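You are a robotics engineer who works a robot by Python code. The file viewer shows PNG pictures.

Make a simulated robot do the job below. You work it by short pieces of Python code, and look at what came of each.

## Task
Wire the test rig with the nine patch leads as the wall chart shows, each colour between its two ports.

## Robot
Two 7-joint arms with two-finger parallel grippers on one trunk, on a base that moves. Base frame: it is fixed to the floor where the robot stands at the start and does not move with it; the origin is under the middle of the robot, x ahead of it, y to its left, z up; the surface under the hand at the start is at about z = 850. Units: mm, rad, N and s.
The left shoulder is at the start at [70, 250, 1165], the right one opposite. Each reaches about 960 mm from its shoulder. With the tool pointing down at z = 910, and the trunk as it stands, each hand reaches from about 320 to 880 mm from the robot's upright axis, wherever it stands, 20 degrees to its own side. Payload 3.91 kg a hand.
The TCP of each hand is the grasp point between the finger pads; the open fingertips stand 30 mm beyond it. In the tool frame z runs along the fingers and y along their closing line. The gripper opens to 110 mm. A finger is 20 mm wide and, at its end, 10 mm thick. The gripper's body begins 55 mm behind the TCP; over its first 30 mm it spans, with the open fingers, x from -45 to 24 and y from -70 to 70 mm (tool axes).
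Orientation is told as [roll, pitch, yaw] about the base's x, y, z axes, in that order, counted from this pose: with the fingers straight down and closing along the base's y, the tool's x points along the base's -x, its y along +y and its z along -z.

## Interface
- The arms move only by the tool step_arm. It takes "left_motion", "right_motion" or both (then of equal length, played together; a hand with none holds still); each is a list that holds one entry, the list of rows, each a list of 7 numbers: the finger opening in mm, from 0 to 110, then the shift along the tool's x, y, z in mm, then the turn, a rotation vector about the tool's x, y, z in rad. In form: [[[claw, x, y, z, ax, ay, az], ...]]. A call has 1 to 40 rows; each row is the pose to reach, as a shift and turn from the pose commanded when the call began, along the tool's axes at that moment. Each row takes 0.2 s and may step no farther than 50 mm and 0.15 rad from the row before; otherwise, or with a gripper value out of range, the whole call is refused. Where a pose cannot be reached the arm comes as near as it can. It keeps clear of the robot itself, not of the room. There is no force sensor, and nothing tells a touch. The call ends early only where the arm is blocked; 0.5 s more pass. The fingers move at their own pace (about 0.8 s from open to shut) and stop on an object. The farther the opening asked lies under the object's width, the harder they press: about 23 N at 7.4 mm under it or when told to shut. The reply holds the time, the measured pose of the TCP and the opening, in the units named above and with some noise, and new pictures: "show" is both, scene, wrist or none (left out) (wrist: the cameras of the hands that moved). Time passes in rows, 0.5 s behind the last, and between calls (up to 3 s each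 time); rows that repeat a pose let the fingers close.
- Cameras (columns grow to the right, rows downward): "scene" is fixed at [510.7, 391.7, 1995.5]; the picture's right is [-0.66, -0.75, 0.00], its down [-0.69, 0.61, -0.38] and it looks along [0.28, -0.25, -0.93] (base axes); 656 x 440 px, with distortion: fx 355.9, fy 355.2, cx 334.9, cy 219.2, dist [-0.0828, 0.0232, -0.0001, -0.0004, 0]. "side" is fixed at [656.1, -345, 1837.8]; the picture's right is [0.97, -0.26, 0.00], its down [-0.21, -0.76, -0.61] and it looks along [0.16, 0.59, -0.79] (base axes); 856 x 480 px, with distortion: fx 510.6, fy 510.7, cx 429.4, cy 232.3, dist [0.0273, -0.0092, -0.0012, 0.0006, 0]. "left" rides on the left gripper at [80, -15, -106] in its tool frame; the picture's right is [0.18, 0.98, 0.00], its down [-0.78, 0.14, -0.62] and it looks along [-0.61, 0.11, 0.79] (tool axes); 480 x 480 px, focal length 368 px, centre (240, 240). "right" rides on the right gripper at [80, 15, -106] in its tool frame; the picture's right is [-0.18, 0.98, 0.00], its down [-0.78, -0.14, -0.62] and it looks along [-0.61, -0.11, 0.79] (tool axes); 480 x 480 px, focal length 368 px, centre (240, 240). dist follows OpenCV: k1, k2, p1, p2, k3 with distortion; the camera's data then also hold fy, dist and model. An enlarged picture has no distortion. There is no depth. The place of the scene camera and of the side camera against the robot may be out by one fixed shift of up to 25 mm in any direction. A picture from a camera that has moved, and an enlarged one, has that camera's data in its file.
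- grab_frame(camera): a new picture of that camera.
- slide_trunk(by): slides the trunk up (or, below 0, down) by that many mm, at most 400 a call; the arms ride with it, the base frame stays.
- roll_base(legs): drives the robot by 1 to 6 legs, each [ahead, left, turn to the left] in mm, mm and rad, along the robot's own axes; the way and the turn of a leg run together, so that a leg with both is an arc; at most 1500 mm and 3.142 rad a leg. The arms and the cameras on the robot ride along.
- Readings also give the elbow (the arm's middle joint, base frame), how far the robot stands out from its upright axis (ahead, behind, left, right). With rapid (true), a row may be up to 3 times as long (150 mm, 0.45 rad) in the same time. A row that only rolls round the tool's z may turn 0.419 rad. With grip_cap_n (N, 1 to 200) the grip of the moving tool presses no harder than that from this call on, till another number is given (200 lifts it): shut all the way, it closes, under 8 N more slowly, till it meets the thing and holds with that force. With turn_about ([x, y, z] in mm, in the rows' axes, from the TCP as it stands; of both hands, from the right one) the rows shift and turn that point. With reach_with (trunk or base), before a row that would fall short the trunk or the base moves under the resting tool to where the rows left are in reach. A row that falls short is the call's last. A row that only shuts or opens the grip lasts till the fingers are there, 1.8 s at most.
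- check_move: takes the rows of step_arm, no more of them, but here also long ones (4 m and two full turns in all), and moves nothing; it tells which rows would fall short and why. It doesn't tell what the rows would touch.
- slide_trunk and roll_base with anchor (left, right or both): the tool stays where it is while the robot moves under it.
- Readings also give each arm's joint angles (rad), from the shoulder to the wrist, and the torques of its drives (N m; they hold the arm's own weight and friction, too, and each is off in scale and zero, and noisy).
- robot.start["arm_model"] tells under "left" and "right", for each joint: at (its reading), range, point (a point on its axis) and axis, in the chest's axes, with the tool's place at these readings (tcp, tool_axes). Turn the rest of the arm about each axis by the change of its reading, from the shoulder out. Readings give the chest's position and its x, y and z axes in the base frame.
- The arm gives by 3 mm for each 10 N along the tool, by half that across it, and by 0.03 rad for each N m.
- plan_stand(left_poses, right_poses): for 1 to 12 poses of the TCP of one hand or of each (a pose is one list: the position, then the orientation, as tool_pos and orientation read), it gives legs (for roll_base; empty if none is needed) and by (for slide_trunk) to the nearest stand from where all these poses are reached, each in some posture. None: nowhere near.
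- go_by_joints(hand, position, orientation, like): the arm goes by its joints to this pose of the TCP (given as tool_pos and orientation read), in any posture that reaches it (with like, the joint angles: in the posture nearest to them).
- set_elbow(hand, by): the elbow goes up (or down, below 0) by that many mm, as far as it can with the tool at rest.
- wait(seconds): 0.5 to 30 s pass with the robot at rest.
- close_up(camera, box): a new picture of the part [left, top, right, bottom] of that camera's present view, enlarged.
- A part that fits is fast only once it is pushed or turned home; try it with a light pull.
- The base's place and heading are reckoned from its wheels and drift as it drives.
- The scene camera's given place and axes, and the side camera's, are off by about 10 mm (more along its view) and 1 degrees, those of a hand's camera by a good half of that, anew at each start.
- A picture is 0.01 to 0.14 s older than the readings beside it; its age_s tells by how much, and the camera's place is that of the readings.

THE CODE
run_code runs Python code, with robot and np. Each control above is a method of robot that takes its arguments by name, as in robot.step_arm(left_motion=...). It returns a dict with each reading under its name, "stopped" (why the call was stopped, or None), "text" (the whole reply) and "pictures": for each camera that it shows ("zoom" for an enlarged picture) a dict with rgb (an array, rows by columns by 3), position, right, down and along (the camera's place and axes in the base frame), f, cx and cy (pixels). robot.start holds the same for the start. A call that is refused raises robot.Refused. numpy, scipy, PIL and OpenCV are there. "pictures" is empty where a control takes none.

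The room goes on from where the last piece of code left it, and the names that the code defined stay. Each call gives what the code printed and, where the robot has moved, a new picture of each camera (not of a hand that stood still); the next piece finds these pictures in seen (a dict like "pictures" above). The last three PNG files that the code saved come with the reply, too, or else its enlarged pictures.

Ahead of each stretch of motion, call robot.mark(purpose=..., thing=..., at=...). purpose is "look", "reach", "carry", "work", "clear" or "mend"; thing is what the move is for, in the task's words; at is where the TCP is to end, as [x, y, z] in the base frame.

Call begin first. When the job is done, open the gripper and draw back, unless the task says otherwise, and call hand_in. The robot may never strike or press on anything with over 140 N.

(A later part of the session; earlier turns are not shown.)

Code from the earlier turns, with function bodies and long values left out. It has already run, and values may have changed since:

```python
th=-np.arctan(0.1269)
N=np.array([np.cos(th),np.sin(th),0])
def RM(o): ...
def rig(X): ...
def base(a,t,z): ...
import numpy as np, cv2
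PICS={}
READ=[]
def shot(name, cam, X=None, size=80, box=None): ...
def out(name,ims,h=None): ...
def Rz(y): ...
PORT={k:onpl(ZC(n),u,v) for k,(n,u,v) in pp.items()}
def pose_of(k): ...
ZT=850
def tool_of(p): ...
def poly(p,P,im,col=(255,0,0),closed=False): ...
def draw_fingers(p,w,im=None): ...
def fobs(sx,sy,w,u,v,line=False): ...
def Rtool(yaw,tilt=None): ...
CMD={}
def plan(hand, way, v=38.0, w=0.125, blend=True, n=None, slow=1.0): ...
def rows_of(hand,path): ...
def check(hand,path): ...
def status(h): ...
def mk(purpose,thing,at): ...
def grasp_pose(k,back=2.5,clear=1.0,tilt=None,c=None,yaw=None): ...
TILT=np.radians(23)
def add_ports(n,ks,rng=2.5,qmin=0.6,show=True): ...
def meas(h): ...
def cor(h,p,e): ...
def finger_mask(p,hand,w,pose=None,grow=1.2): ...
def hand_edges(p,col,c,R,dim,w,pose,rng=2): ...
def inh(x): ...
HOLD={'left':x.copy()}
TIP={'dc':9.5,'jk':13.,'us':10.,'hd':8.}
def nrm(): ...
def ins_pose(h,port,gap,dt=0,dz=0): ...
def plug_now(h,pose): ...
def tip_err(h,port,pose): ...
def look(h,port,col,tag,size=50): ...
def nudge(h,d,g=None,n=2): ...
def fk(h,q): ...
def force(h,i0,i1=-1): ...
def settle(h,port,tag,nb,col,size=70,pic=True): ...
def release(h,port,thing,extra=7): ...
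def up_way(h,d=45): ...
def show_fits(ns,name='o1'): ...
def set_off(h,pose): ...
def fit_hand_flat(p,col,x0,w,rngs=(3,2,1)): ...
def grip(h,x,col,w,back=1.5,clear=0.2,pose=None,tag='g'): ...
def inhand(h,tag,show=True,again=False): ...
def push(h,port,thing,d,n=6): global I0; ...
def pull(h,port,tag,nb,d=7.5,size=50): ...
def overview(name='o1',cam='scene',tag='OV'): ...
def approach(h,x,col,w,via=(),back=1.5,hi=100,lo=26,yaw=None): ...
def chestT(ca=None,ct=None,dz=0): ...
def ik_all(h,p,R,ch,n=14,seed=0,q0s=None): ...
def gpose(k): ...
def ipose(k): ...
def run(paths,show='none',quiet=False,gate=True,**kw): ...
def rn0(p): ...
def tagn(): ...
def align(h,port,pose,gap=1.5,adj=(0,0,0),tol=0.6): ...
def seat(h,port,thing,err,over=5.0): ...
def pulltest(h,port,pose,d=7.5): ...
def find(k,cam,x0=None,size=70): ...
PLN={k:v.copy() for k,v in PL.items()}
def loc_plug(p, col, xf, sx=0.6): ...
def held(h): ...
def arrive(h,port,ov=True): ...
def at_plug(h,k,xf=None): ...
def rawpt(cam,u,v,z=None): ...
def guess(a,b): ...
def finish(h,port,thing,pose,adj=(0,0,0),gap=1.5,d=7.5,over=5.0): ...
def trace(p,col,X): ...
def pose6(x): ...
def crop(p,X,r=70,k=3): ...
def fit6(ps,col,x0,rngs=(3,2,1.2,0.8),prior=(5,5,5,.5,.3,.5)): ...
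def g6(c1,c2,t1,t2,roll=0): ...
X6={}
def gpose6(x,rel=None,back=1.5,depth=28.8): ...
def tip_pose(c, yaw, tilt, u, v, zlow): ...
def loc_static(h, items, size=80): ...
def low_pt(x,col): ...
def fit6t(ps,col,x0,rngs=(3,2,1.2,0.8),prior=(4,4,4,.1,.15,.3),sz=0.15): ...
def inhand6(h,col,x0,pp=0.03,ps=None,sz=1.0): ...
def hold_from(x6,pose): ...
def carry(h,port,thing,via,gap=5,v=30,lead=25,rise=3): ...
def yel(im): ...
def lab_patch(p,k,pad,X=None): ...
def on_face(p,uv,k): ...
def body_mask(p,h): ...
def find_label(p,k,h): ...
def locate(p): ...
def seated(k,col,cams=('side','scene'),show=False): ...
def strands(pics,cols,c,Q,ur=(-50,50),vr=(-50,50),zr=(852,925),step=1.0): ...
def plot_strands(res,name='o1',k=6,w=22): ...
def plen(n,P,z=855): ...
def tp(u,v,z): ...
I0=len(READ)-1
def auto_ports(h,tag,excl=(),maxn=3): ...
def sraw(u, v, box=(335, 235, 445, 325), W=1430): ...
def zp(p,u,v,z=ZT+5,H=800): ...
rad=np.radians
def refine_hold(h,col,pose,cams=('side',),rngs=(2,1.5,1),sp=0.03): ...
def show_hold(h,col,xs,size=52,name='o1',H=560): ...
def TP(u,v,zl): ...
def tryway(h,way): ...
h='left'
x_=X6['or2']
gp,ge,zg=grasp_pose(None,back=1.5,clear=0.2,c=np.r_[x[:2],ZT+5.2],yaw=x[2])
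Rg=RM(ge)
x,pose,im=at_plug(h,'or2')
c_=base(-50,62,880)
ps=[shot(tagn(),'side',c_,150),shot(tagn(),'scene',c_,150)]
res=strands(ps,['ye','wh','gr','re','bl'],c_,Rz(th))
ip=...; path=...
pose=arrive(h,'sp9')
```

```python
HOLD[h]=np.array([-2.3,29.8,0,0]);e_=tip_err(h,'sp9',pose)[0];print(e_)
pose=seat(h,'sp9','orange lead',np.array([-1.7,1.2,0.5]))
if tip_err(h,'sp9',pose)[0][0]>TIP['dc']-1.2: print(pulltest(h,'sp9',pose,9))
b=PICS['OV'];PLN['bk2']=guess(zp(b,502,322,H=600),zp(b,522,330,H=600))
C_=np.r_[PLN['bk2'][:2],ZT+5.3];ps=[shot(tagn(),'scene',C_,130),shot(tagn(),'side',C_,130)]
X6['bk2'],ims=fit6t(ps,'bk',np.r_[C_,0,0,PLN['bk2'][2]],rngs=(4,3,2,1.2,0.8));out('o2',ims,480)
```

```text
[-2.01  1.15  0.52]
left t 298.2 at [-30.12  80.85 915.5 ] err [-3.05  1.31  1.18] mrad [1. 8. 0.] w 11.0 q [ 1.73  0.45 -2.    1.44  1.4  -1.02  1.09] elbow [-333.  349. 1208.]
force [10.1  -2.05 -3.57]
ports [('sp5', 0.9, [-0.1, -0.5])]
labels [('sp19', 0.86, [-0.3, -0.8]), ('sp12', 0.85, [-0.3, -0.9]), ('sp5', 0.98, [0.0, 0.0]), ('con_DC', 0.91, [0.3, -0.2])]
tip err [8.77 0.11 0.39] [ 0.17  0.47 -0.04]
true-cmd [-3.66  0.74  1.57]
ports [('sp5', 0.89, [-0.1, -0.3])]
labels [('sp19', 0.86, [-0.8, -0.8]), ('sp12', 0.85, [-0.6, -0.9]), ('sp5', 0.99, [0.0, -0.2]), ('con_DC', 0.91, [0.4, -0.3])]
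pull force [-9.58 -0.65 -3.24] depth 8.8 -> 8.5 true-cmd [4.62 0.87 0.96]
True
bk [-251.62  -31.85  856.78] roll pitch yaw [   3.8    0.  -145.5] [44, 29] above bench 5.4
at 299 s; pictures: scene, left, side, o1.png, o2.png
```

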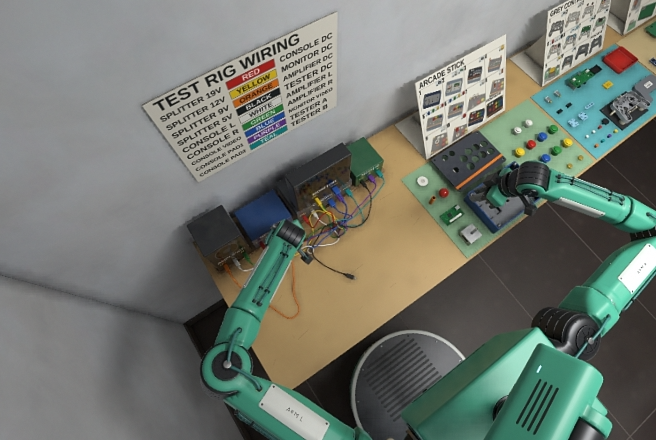

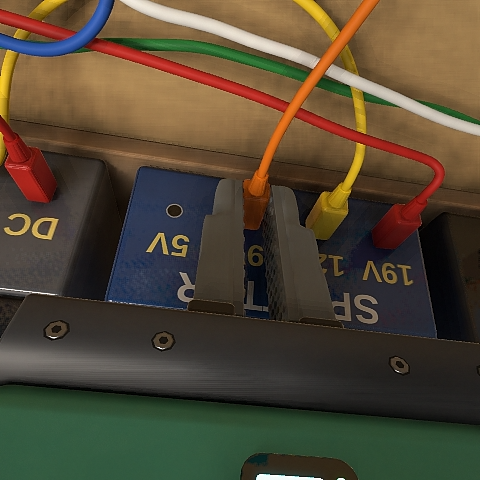

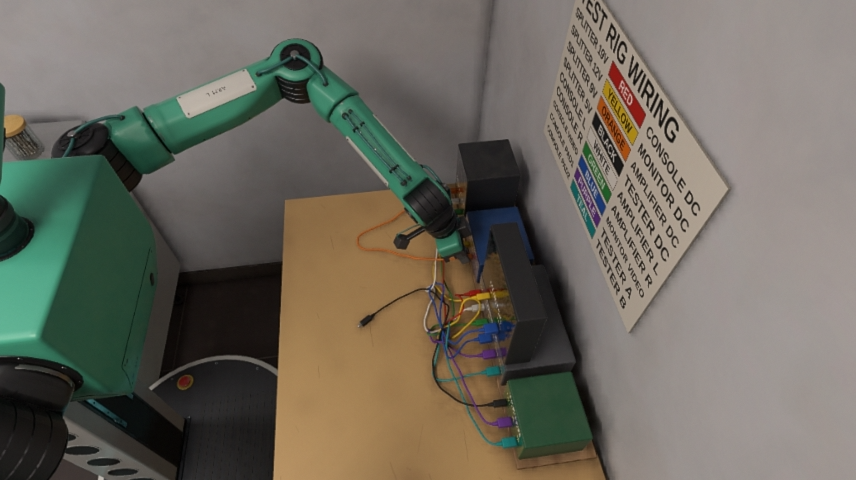

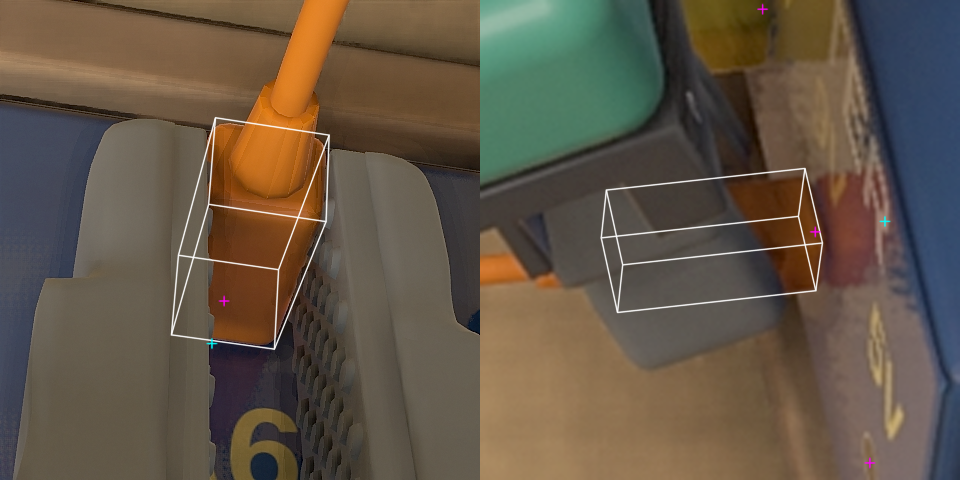

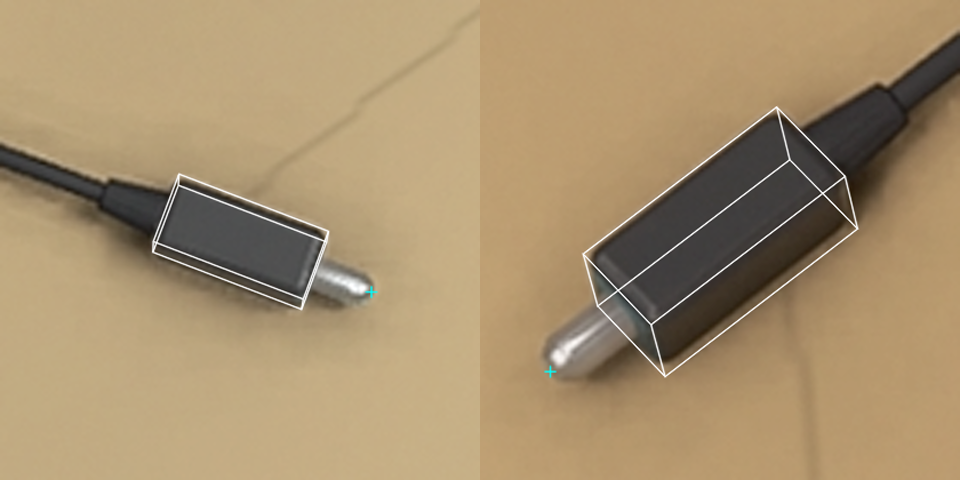

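```python
x_=X6['bk2'];PLN['bk2']=np.r_[x_[:2],x_[5]];yw=x_[5]%(2*np.pi)-2*np.pi
release(h,'sp9','orange lead',8)
path,gp=approach(h,PLN['bk2'],'bk',22,via=[up_way(h,50),(base(-135,50,1000),[0,-TILT,th+rad(-45)],22),(base(-205,10,990),[0,-TILT,th+rad(-112)],22)],hi=80,yaw=yw)
print(len(path));mk('reach','black lead',gp);run({h:path})
x,pose,im=at_plug(h,'bk2');out('o1',[im],560)
```

```text
27
left t 305.3 at [-230.45  -18.16  907.6 ] err [2.3  0.7  0.58] mrad [ 0. -0. -2.] w 22.2 q [ 1.55  0.46 -1.74  1.64  1.95 -1.32 -1.45] elbow [-335.  352. 1152.]
bk [-248.15  -29.39  856.56] yaw -144.1 moved [3.76 2.01] n 32 res 1.57
plug [-251.    -31.67  856.56] -143.2 rn [-0.59  0.48  1.36] true-cmd [ 1.89 -0.01  2.5 ]
at 305 s; pictures: scene, left, side, o1.png
```

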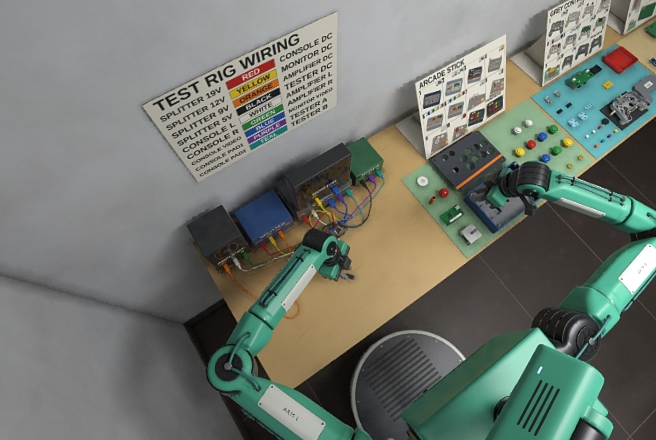

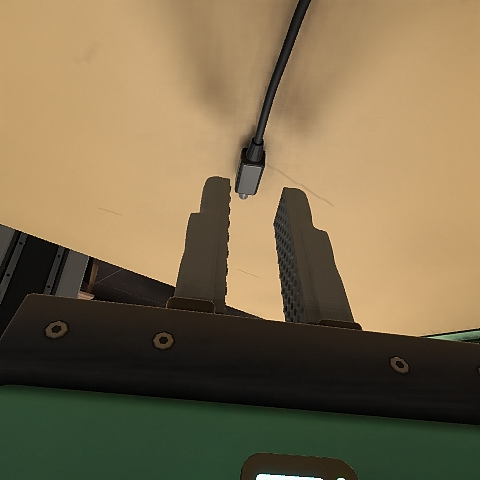

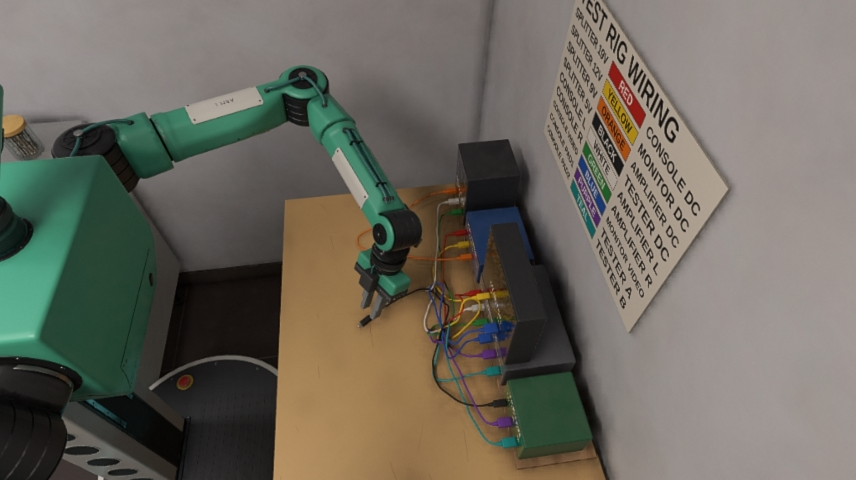

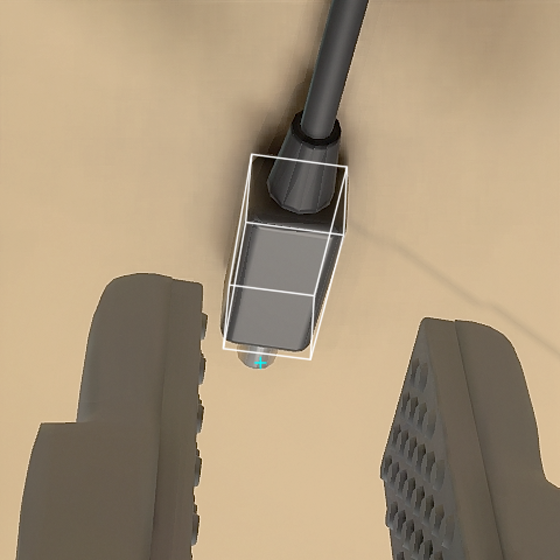

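```python
x=x.copy();x[2]=X6['bk2'][5]+0.005
pose=(pose[0]-np.array([0,0,1.1]),pose[1])
grip(h,x,'bk',22,pose=pose,clear=-0.4,back=2.0)
r_=held(h);show_hold(h,'bk',[HOLD[h],np.array([-1.8,28.6,0,0])],H=520)
```

```text
left t 306.9 at [-242.27  -25.91  882.5 ] err [-0.05 -1.67  1.41] mrad [2. 4. 4.] w 10.9 q [ 1.51  0.46 -1.76  1.66  1.9  -1.28 -1.42] elbow [-330.  347. 1136.]
ports []
hand-target [-2.09 -1.57 -0.65] cl [ 0.37 -0.07 27.34]
hold [ 0.61 27.65  0.    0.  ] 5 0.32
at 307 s; pictures: scene, left, side, o1.png
```

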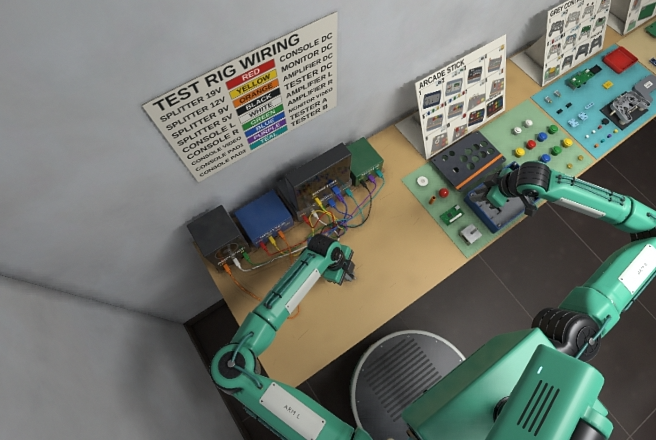

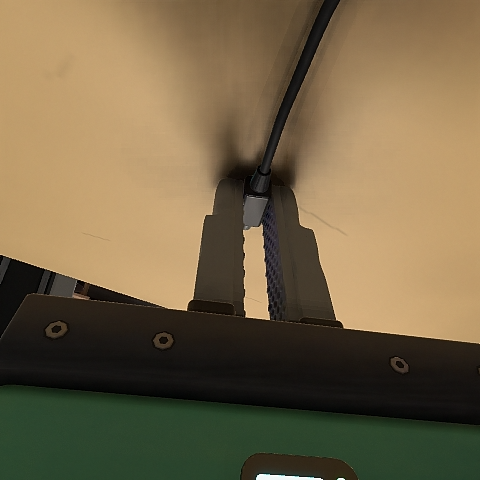

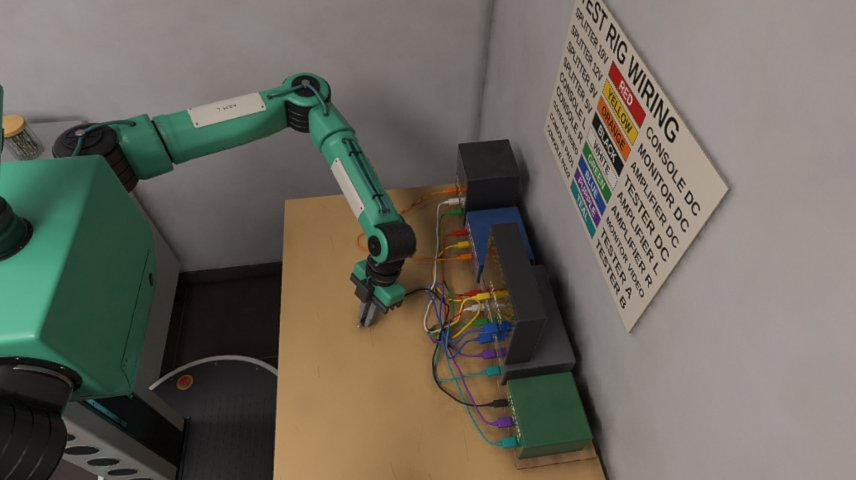

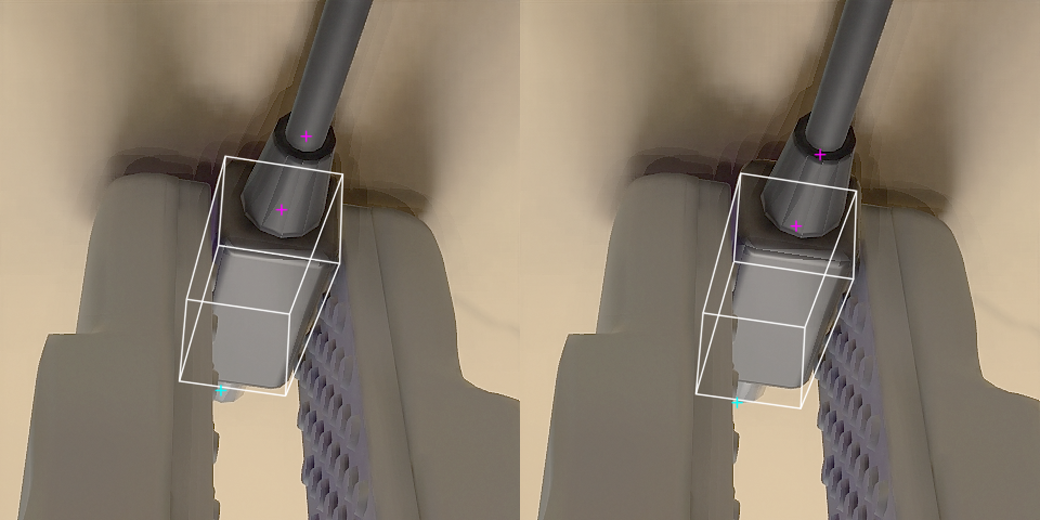

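```python
HOLD[h]=np.array([0.2,28.3,0,0])
path,ip=carry(h,'sp5','black lead',[(base(-225,-15,930),th+rad(-135)),(base(-172,22,975),th+rad(-75)),(base(-100,48,970),th+rad(-14))],gap=5,lead=9,rise=9)
print(len(path));mk('carry','black lead',ip);run({h:path})
pose=arrive(h,'sp5',ov=False);out('o2',shot('OS','side',box=[340,200,520,400]),800)
```

```text
25
left t 312.2 at [-40.99  46.61 914.6 ] err [ 0.69  0.88 -0.5 ] mrad [ 4. -4. -1.] w 10.9 q [ 1.72  0.4  -1.98  1.46  1.36 -1.05  1.17] elbow [-323.  330. 1211.]
ports []
labels [('sp19', 0.87, [-0.3, -1.2]), ('sp12', 0.8, [-0.3, -1.0]), ('con_DC', 0.9, [0.0, -0.6]), ('con_L', 0.92, [-0.2, -0.6])]
tip err [-3.99  0.97  1.19] [ 0.42 -0.14 -0.13]
true-cmd [0.95 0.36 0.81]
at 312 s; pictures: scene, left, side, o1.png, o2.png
```

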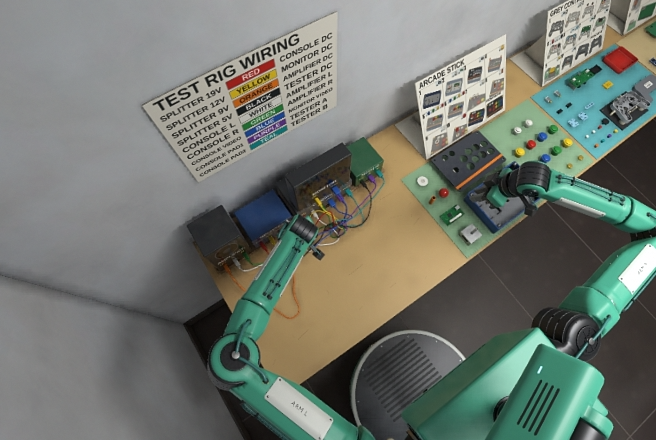

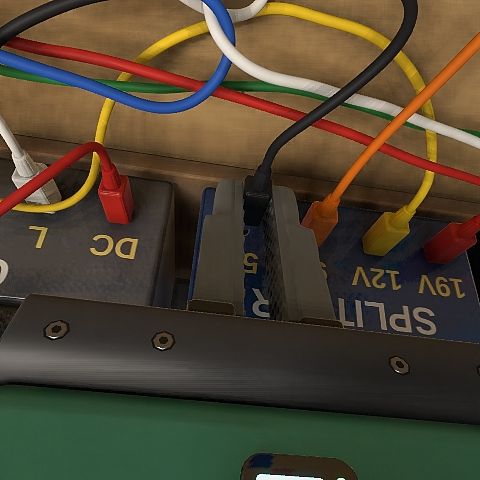

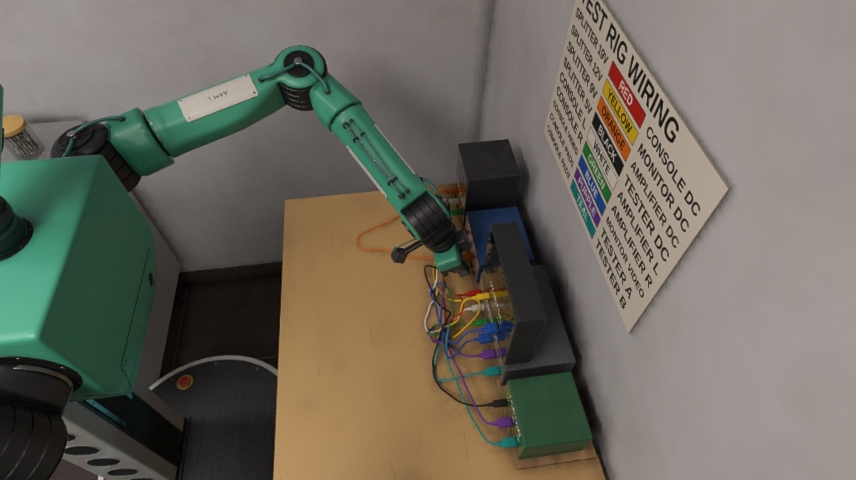

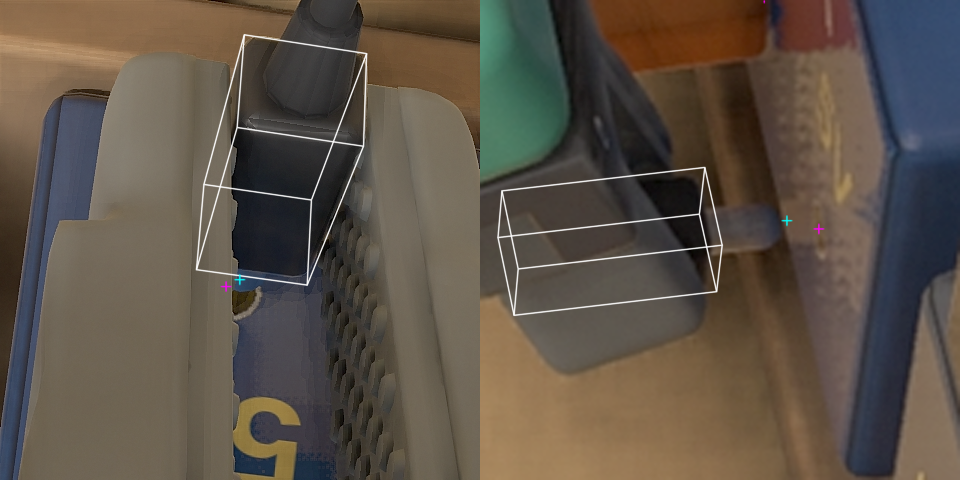

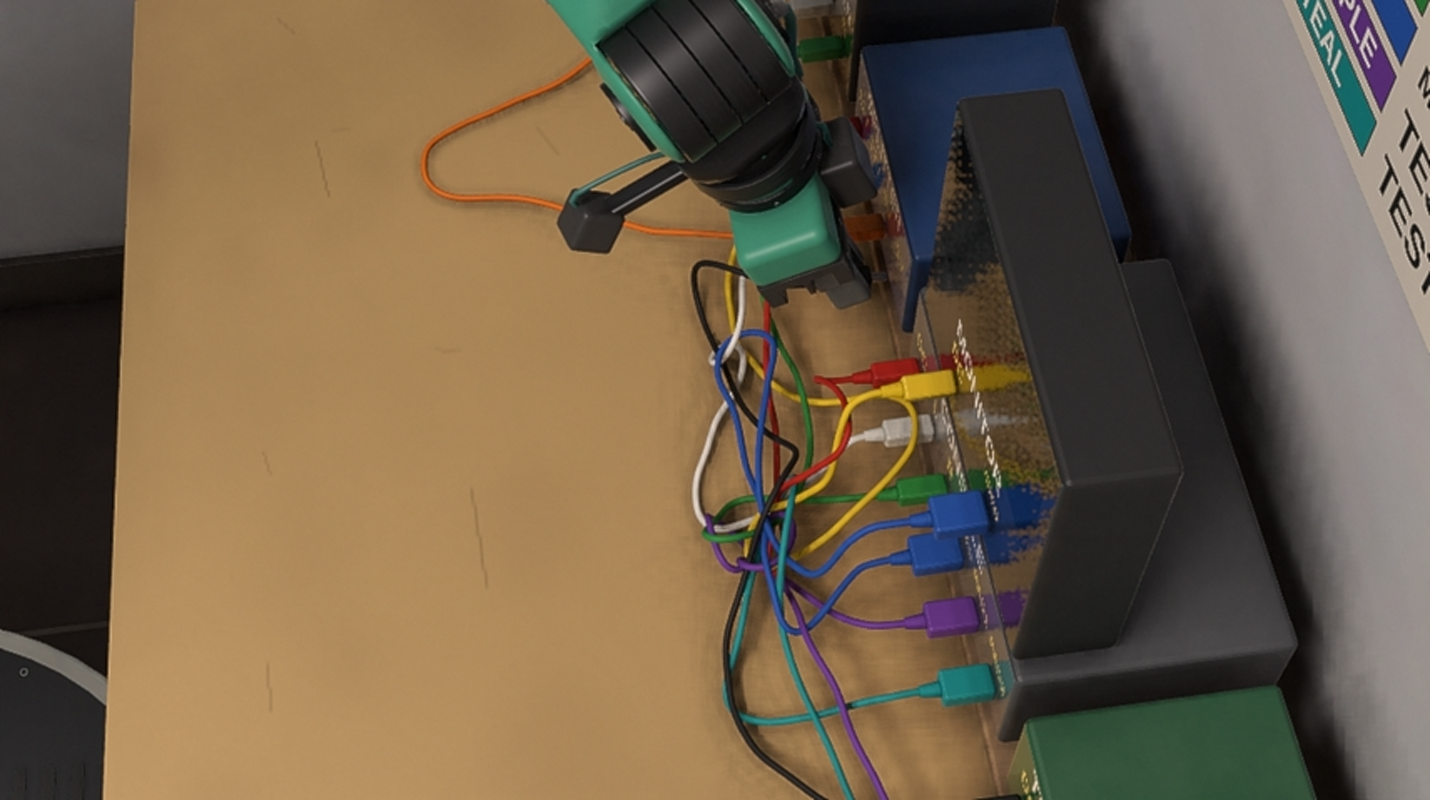

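```python
HOLD[h]=np.array([0.7,27.9,0,0]);print(tip_err(h,'sp5',pose)[0])
pose,err,ok=align(h,'sp5',pose,gap=1.6,adj=np.array([0,-0.15,-0.3]))
if np.hypot(err[1],err[2])<1.3:
    pose=seat(h,'sp5','black lead',err*np.array([1,0.8,0.8]))
    if tip_err(h,'sp5',pose)[0][0]>TIP['dc']-1.2: print(pulltest(h,'sp5',pose,8.5))
else: look(h,'sp5',None,tagn())
```

```text
[-4.6   0.97  1.37]
ports []
labels [('sp19', 0.87, [1.0, -1.2]), ('sp12', 0.8, [1.0, -1.2]), ('con_DC', 0.9, [0.9, -0.8]), ('con_L', 0.92, [0.8, -0.8])]
at mouth [-2.56  0.17 -0.55]
left t 314.5 at [-24.55  45.67 913.7 ] err [-2.92  0.82 -0.77] mrad [ 3. 10. -3.] w 10.9 q [ 1.7   0.38 -1.97  1.39  1.39 -1.05  1.1 ] elbow [-323.  322. 1207.]
force [9.35 0.27 1.53]
ports []
labels [('sp19', 0.87, [-0.6, -0.8]), ('sp12', 0.79, [-0.3, -0.8]), ('sp9', 0.93, [0.2, 0.0]), ('con_DC', 0.89, [1.0, -0.2]), ('con_L', 0.92, [1.2, -0.2])]
tip err [9.99 0.29 0.04] [ 0.26  0.59 -0.16]
true-cmd [-4.19  0.7   0.53]
ports []
labels [('sp19', 0.88, [0.2, -0.4]), ('sp12', 0.8, [0.2, -0.4]), ('sp9', 0.93, [0.3, 0.2]), ('con_DC', 0.9, [0.2, 0.0]), ('con_L', 0.92, [0.0, 0.0])]
pull force [-11.32   0.21  -0.12] depth 10.0 -> 9.0 true-cmd [2.78 0.63 0.03]
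True
at 315 s; pictures: scene, left, side, o1.png
```

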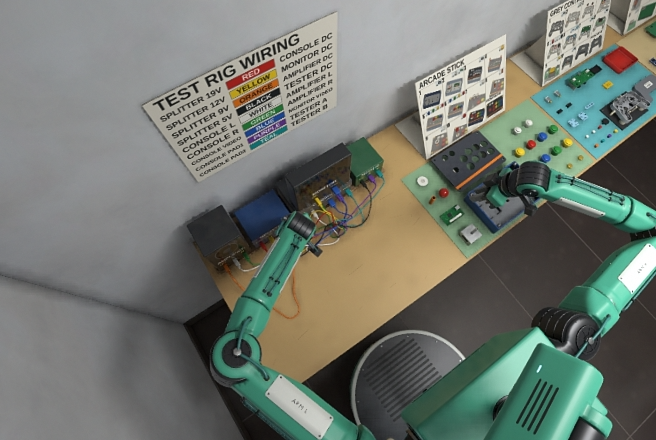

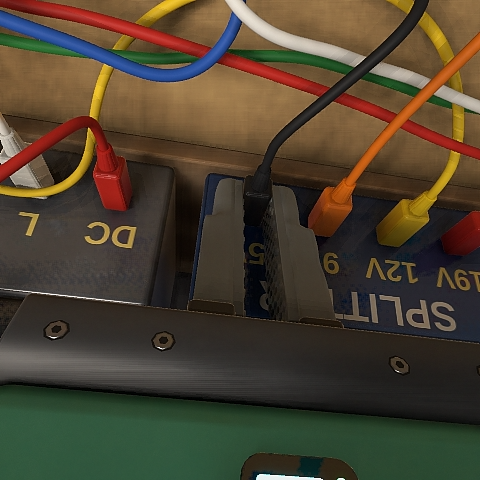

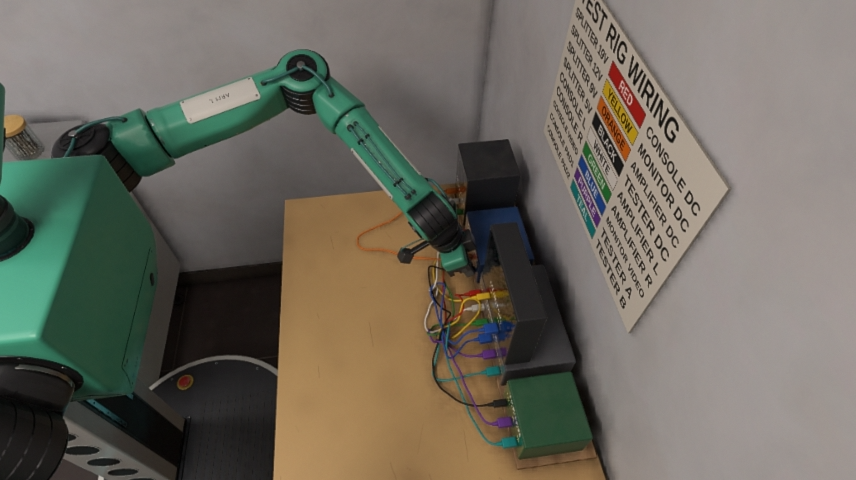

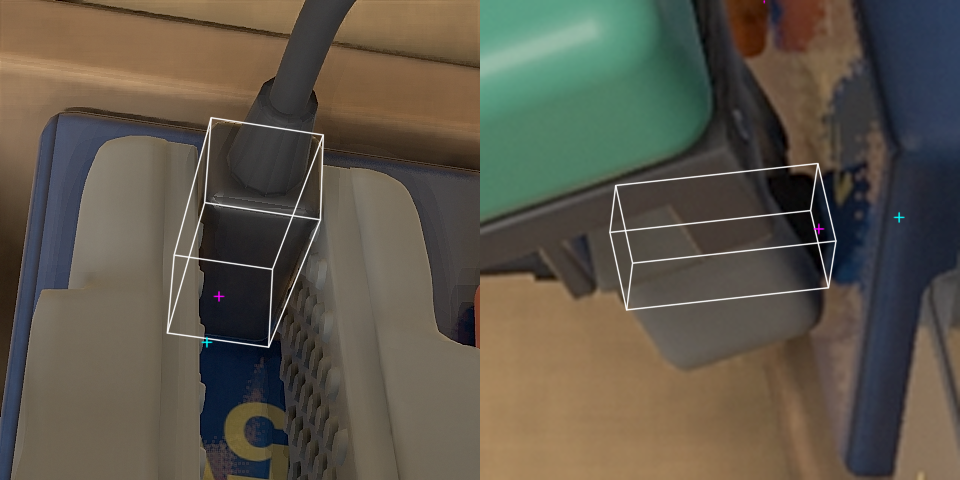

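```python
pose=look(h,'sp5',None,tagn())
sd=shot(tagn(),'side',PORT['sp5'],130);q=crop(sd,PORT['sp5']-N*6,45,6)
im=np.clip(255*(q['rgb']/255.)**0.55,0,255).astype(np.uint8)
ph=shot(tagn(),h,PORT['sp5']-N*3,34);im2=np.clip(255*(ph['rgb']/255.)**0.5,0,255).astype(np.uint8)
out('o2',[im,im2],700)
for i in(-3,-2,-1): print(rig(np.array(READ[i]['left'][0])).round(1))
```

```text
tip err [9.01 0.24 0.22] [ 0.25 -0.62 -0.06]
[-38.5  46.2 913.5]
[-24.5  45.7 913.7]
[-27.8  46.  915. ]
at 315 s; pictures: o1.png, o2.png
```

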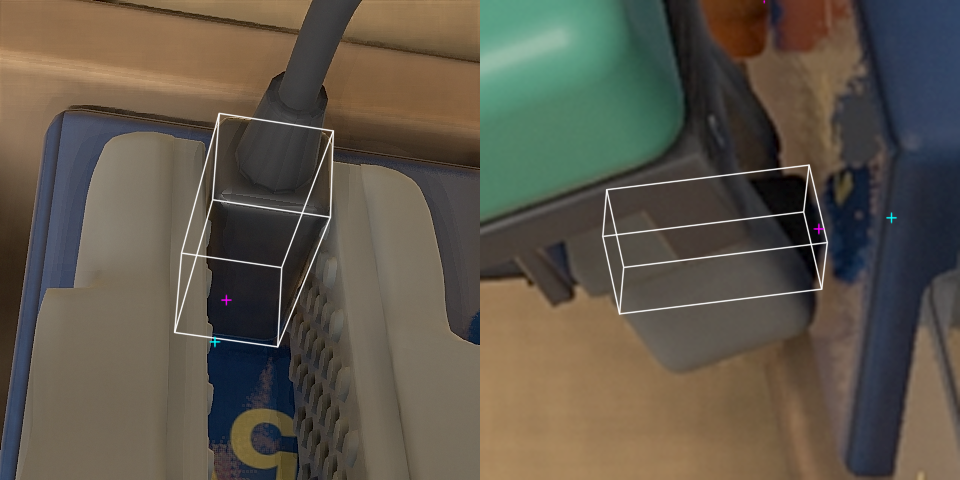

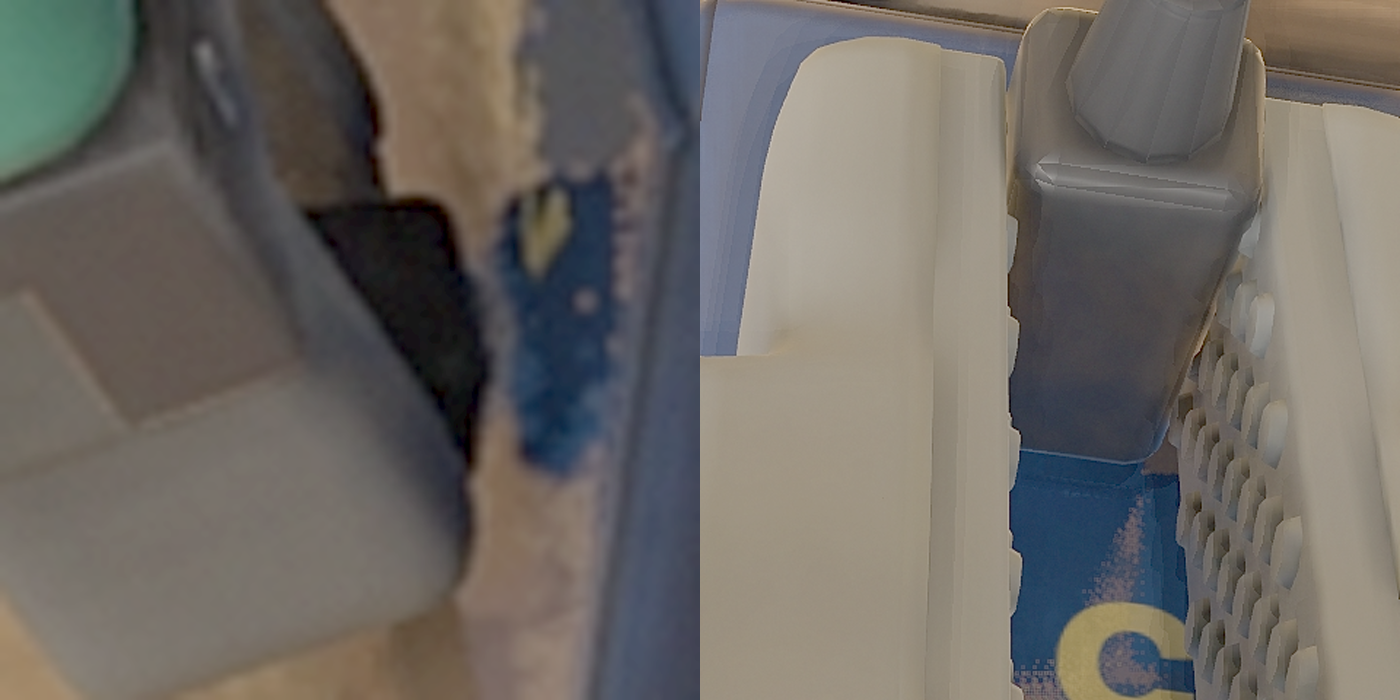

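```python
I0_keep=I0
mk('work','black lead',CMD[h][0]+nrm()*10.5);run({h:nudge(h,[10.5,0,0],n=4)});print('force',force(h,I0_keep))
pose=auto_ports(h,tagn(),excl=['sp5']);print(tip_err(h,'sp5',pose),rig(pose[0])-rig(CMD[h][0]))
def gapshot(port):
    sd=shot(tagn(),'side',PORT[port],130);q=crop(sd,PORT[port]-N*6,45,6);return np.clip(255*(q['rgb']/255.)**0.55,0,255).astype(np.uint8)
gA=gapshot('sp5');out('o2',[im,gA],600)
```

```text
left t 316.3 at [-25.5   43.64 914.  ] err [-5.87 -1.22 -0.47] mrad [ 7. 14. -0.] w 10.9 q [ 1.7   0.37 -1.98  1.38  1.4  -1.05  1.1 ] elbow [-319.  318. 1203.]
force [13.17 -2.36  1.96]
ports []
labels [('sp19', 0.87, [-1.5, -1.0]), ('sp12', 0.8, [-1.2, -1.2]), ('sp9', 0.9, [-1.0, -0.4]), ('con_DC', 0.9, [-0.6, -0.6]), ('con_L', 0.92, [-0.6, -0.8])]
(array([9.9 , 0.19, 0.06]), array([ 0.44,  0.8 , -0.02])) [-6.18  0.43  0.66]
at 316 s; pictures: scene, side, o2.png
```

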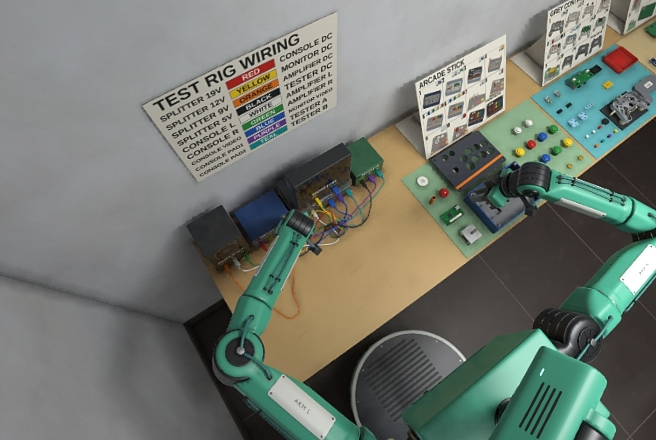

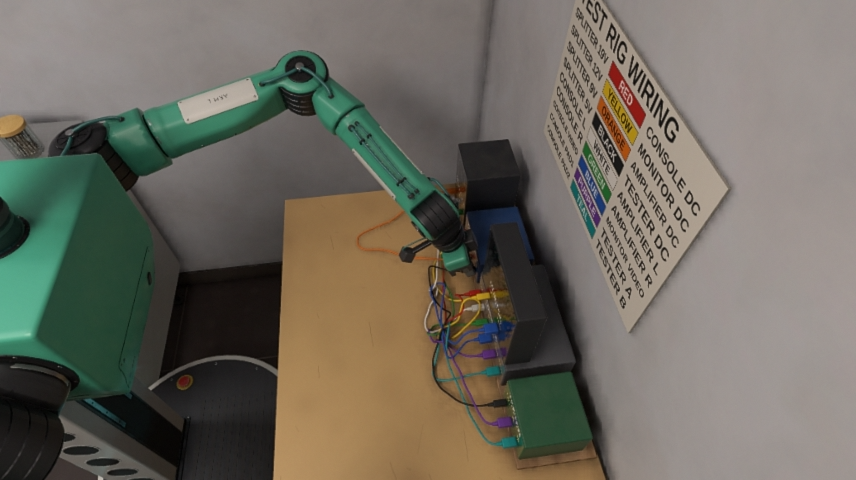

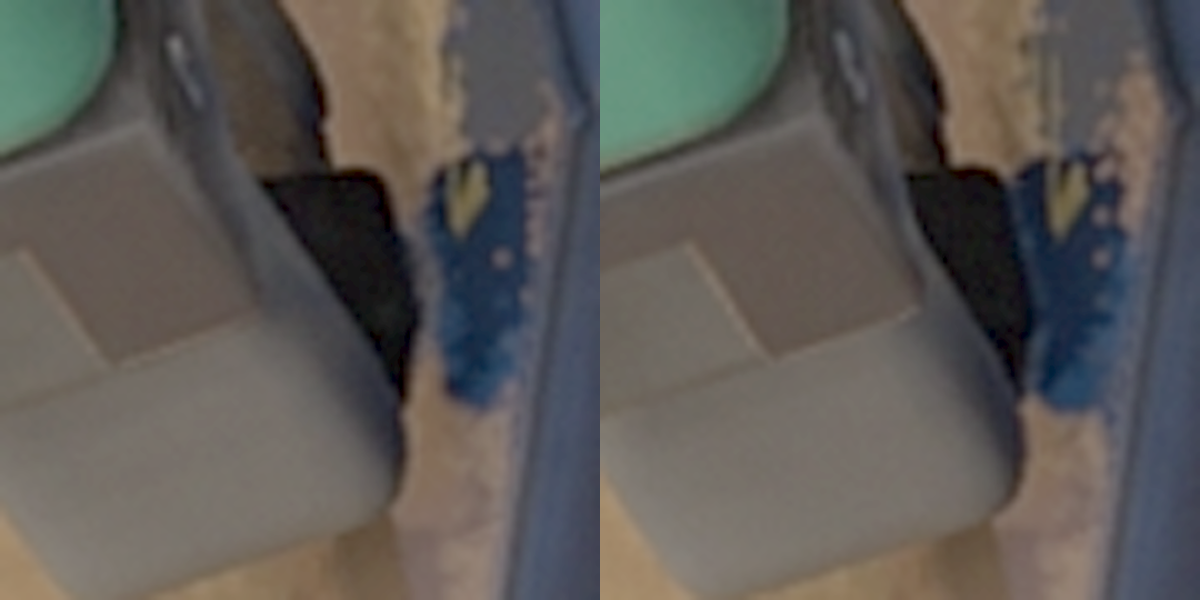

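```python
print(pulltest(h,'sp5',pose,8.3));print(tip_err(h,'sp5',tool_of(PICS['m_left'])))
gB=gapshot('sp5');out('o2',[gA,gB],600)
```

```text
ports []
labels [('sp19', 0.87, [-0.9, -1.3]), ('sp12', 0.8, [-0.9, -1.3]), ('sp9', 0.9, [-0.8, -0.8]), ('con_DC', 0.9, [-0.9, -0.8]), ('con_L', 0.92, [-1.0, -0.8])]
pull force [-4.28 -2.68  0.32] depth 9.9 -> 10.0 true-cmd [1.81 0.4  0.28]
True
(array([9.96, 0.15, 0.12]), array([0.4 , 0.  , 0.06]))
at 317 s; pictures: scene, side, o2.png
```

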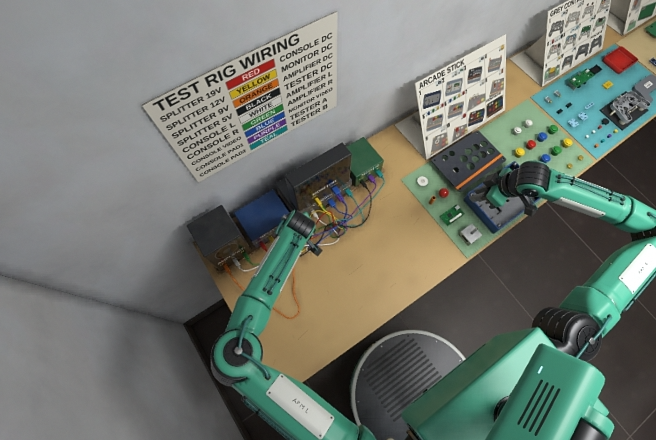

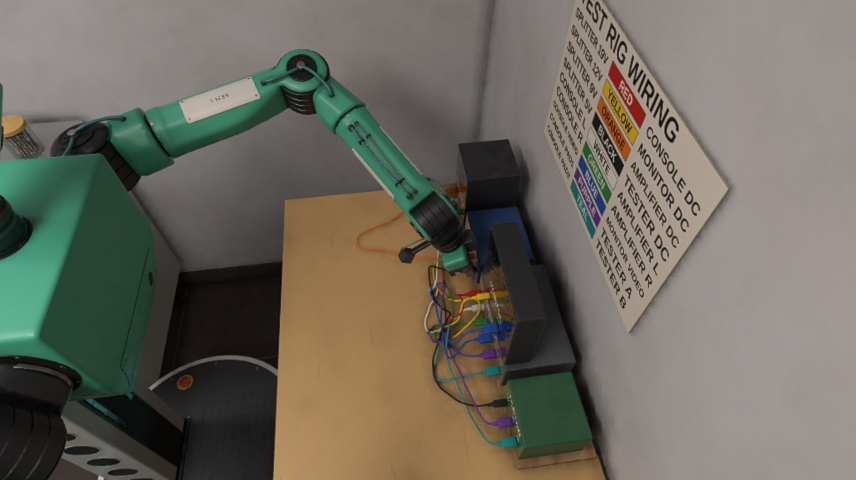

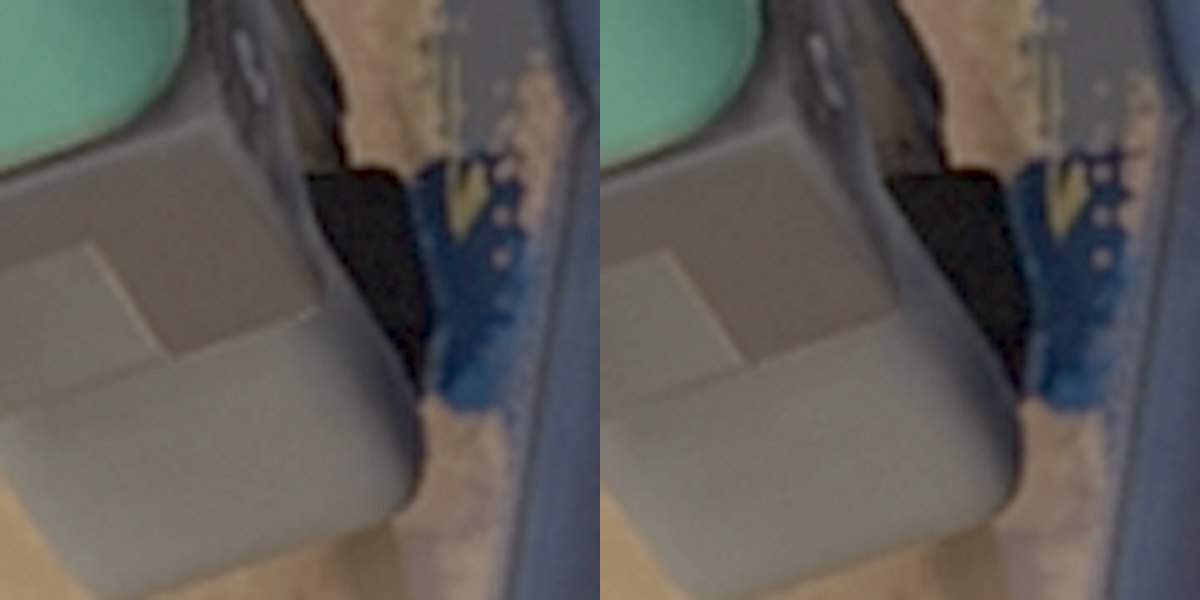

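```python
def lab(im,t): im=im.copy();cv2.putText(im,t,(8,28),cv2.FONT_HERSHEY_SIMPLEX,0.9,(255,255,255),2,cv2.LINE_AA);return im
def gs(port,cam='side',half=55,k=4):
    sd=shot(tagn(),cam,PORT[port],130);q=crop(sd,PORT[port]-N*8,half,k);return lab(cv2.resize(np.clip(255*(q['rgb']/255.)**0.6,0,255).astype(np.uint8),(400,400)),port)
ks=['con_DC','con_L','con_R','con_V','con_P1','con_P2','tes_DC','tes_A','tes_B','mon_DC','mon_V','amp_DC']
ims=[gs(k_) for k_ in ks]
from PIL import Image
Image.fromarray(np.vstack([np.hstack(ims[i:i+4]) for i in(0,4,8)])).save('o1.png')
ims=[]
for k_ in('sp9','sp12','sp19','con_DC'):
    ph=shot(tagn(),h,PORT[k_]-N*4,40);ims.append(lab(np.clip(255*(ph['rgb']/255.)**0.6,0,255).astype(np.uint8),k_))
out('o2',ims,440)
```

```text
at 317 s; pictures: o1.png, o2.png
```

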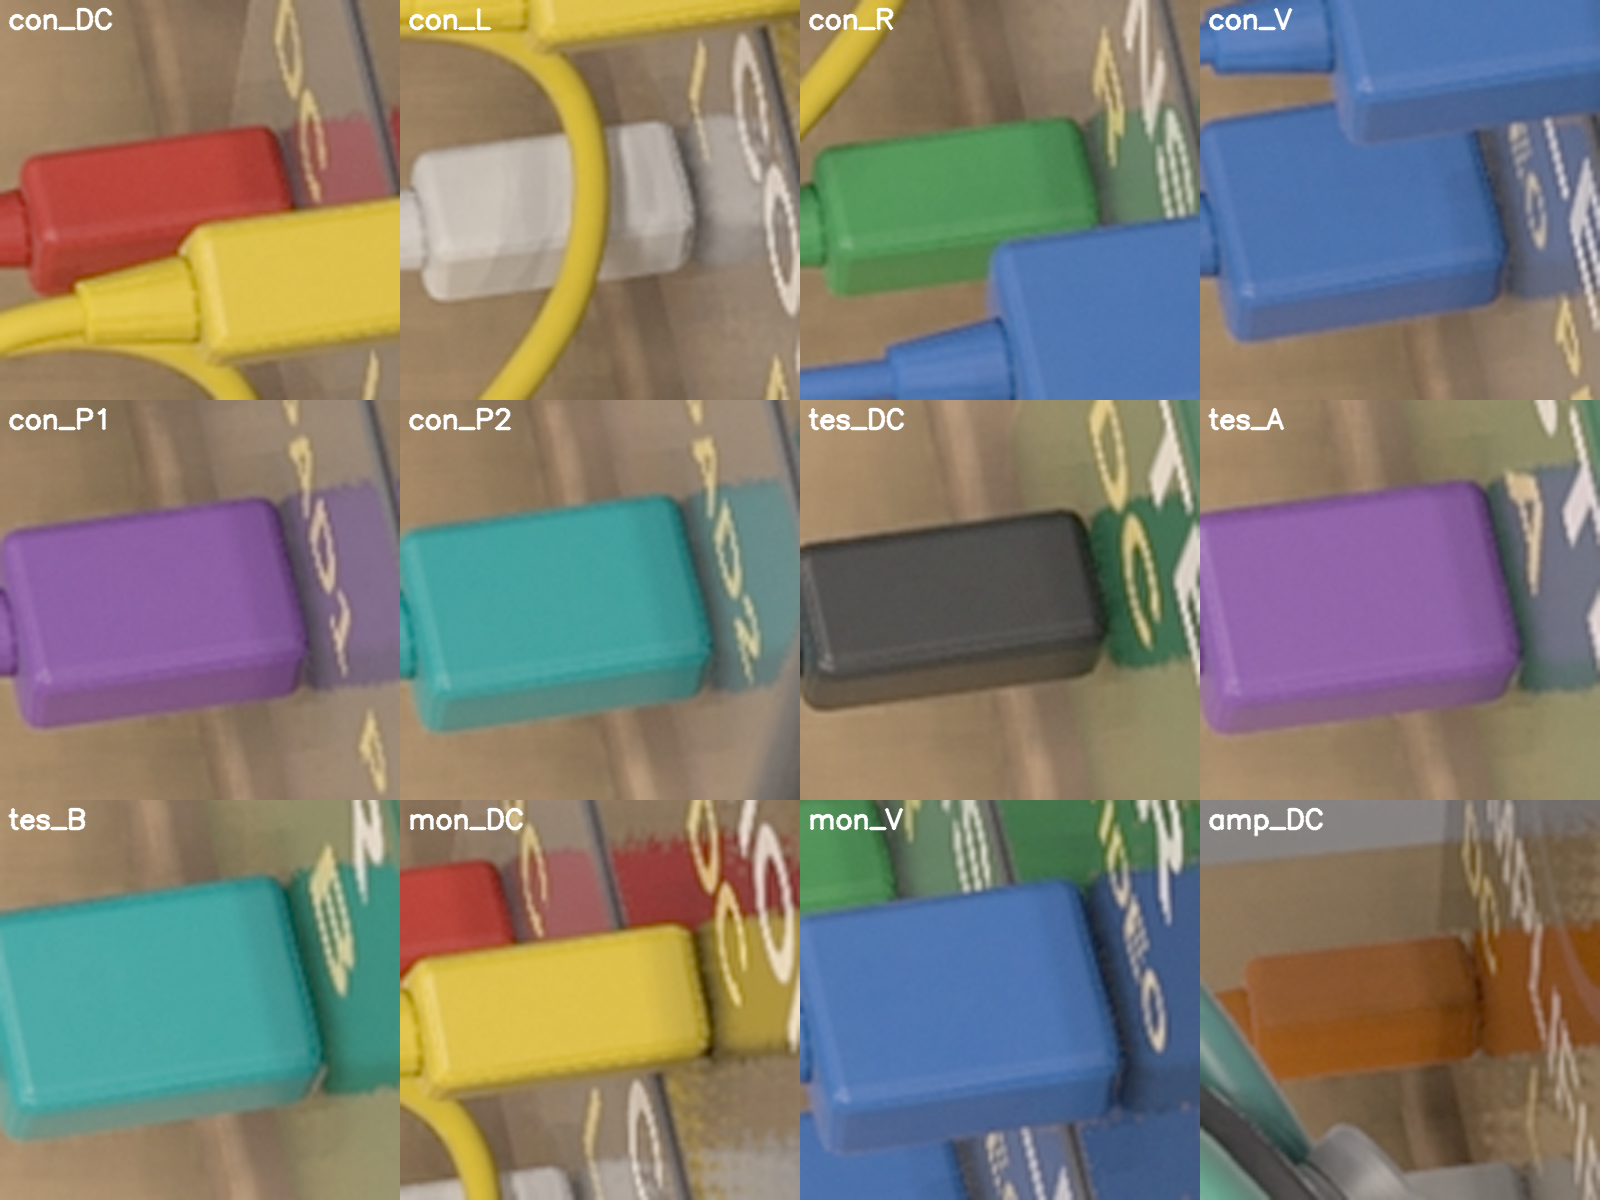

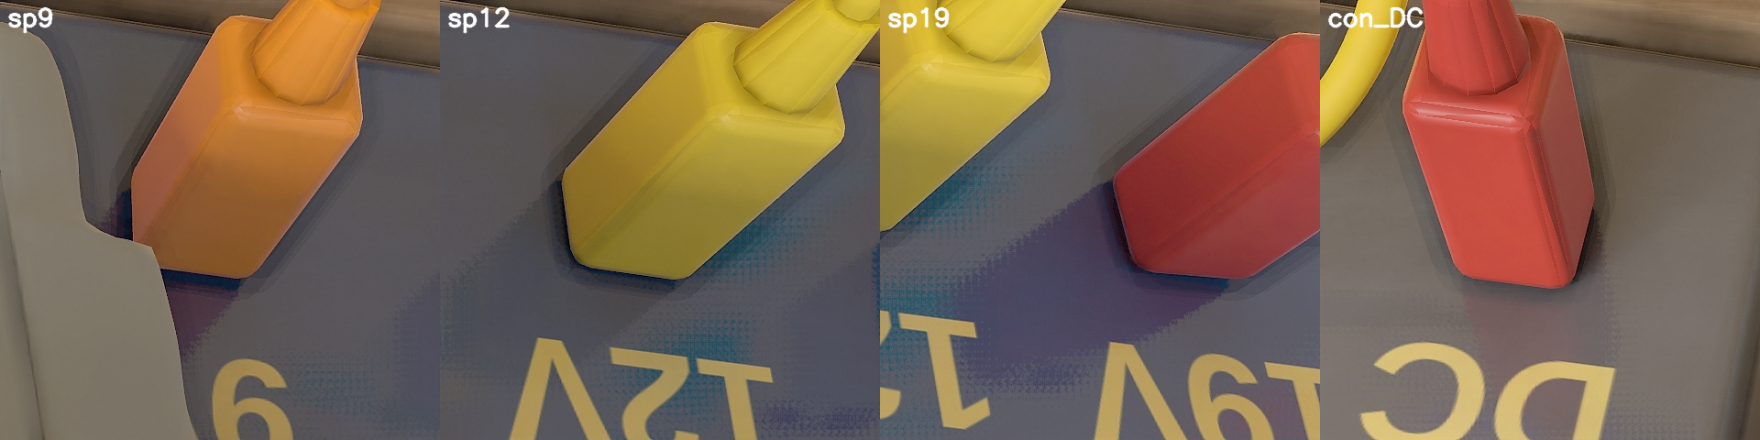

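```python
release(h,'sp5','black lead',8)
end=base(-260,330,1050)
path=plan(h,[up_way(h,55),(base(-150,120,1035),[0,-TILT,th],30),(end,[0,-TILT,th],45)],v=36)
mk('clear','black lead',end);run({h:path})
ks=['amp_DC','amp_L','amp_R','sp19','sp12','sp9','sp5','con_DC']
ims=[gs(k_) for k_ in ks]
Image.fromarray(np.vstack([np.hstack(ims[i:i+4]) for i in(0,4)])).save('o1.png')
out('o2',shot('OV','scene',box=[180,130,410,300]),1000)
out('o3',shot('CH','scene',box=[135,5,345,185]),800)
```

```text
left t 322.1 at [-259.41  331.58 1052.  ] err [0.59 1.58 2.  ] mrad [-3.  2. -0.] w 44.4 q [ 2.1   1.37 -1.96  2.18  1.44 -1.34  0.81] elbow [-611.  580. 1205.]
at 322 s; pictures: scene, left, side, o1.png, o2.png, o3.png
```

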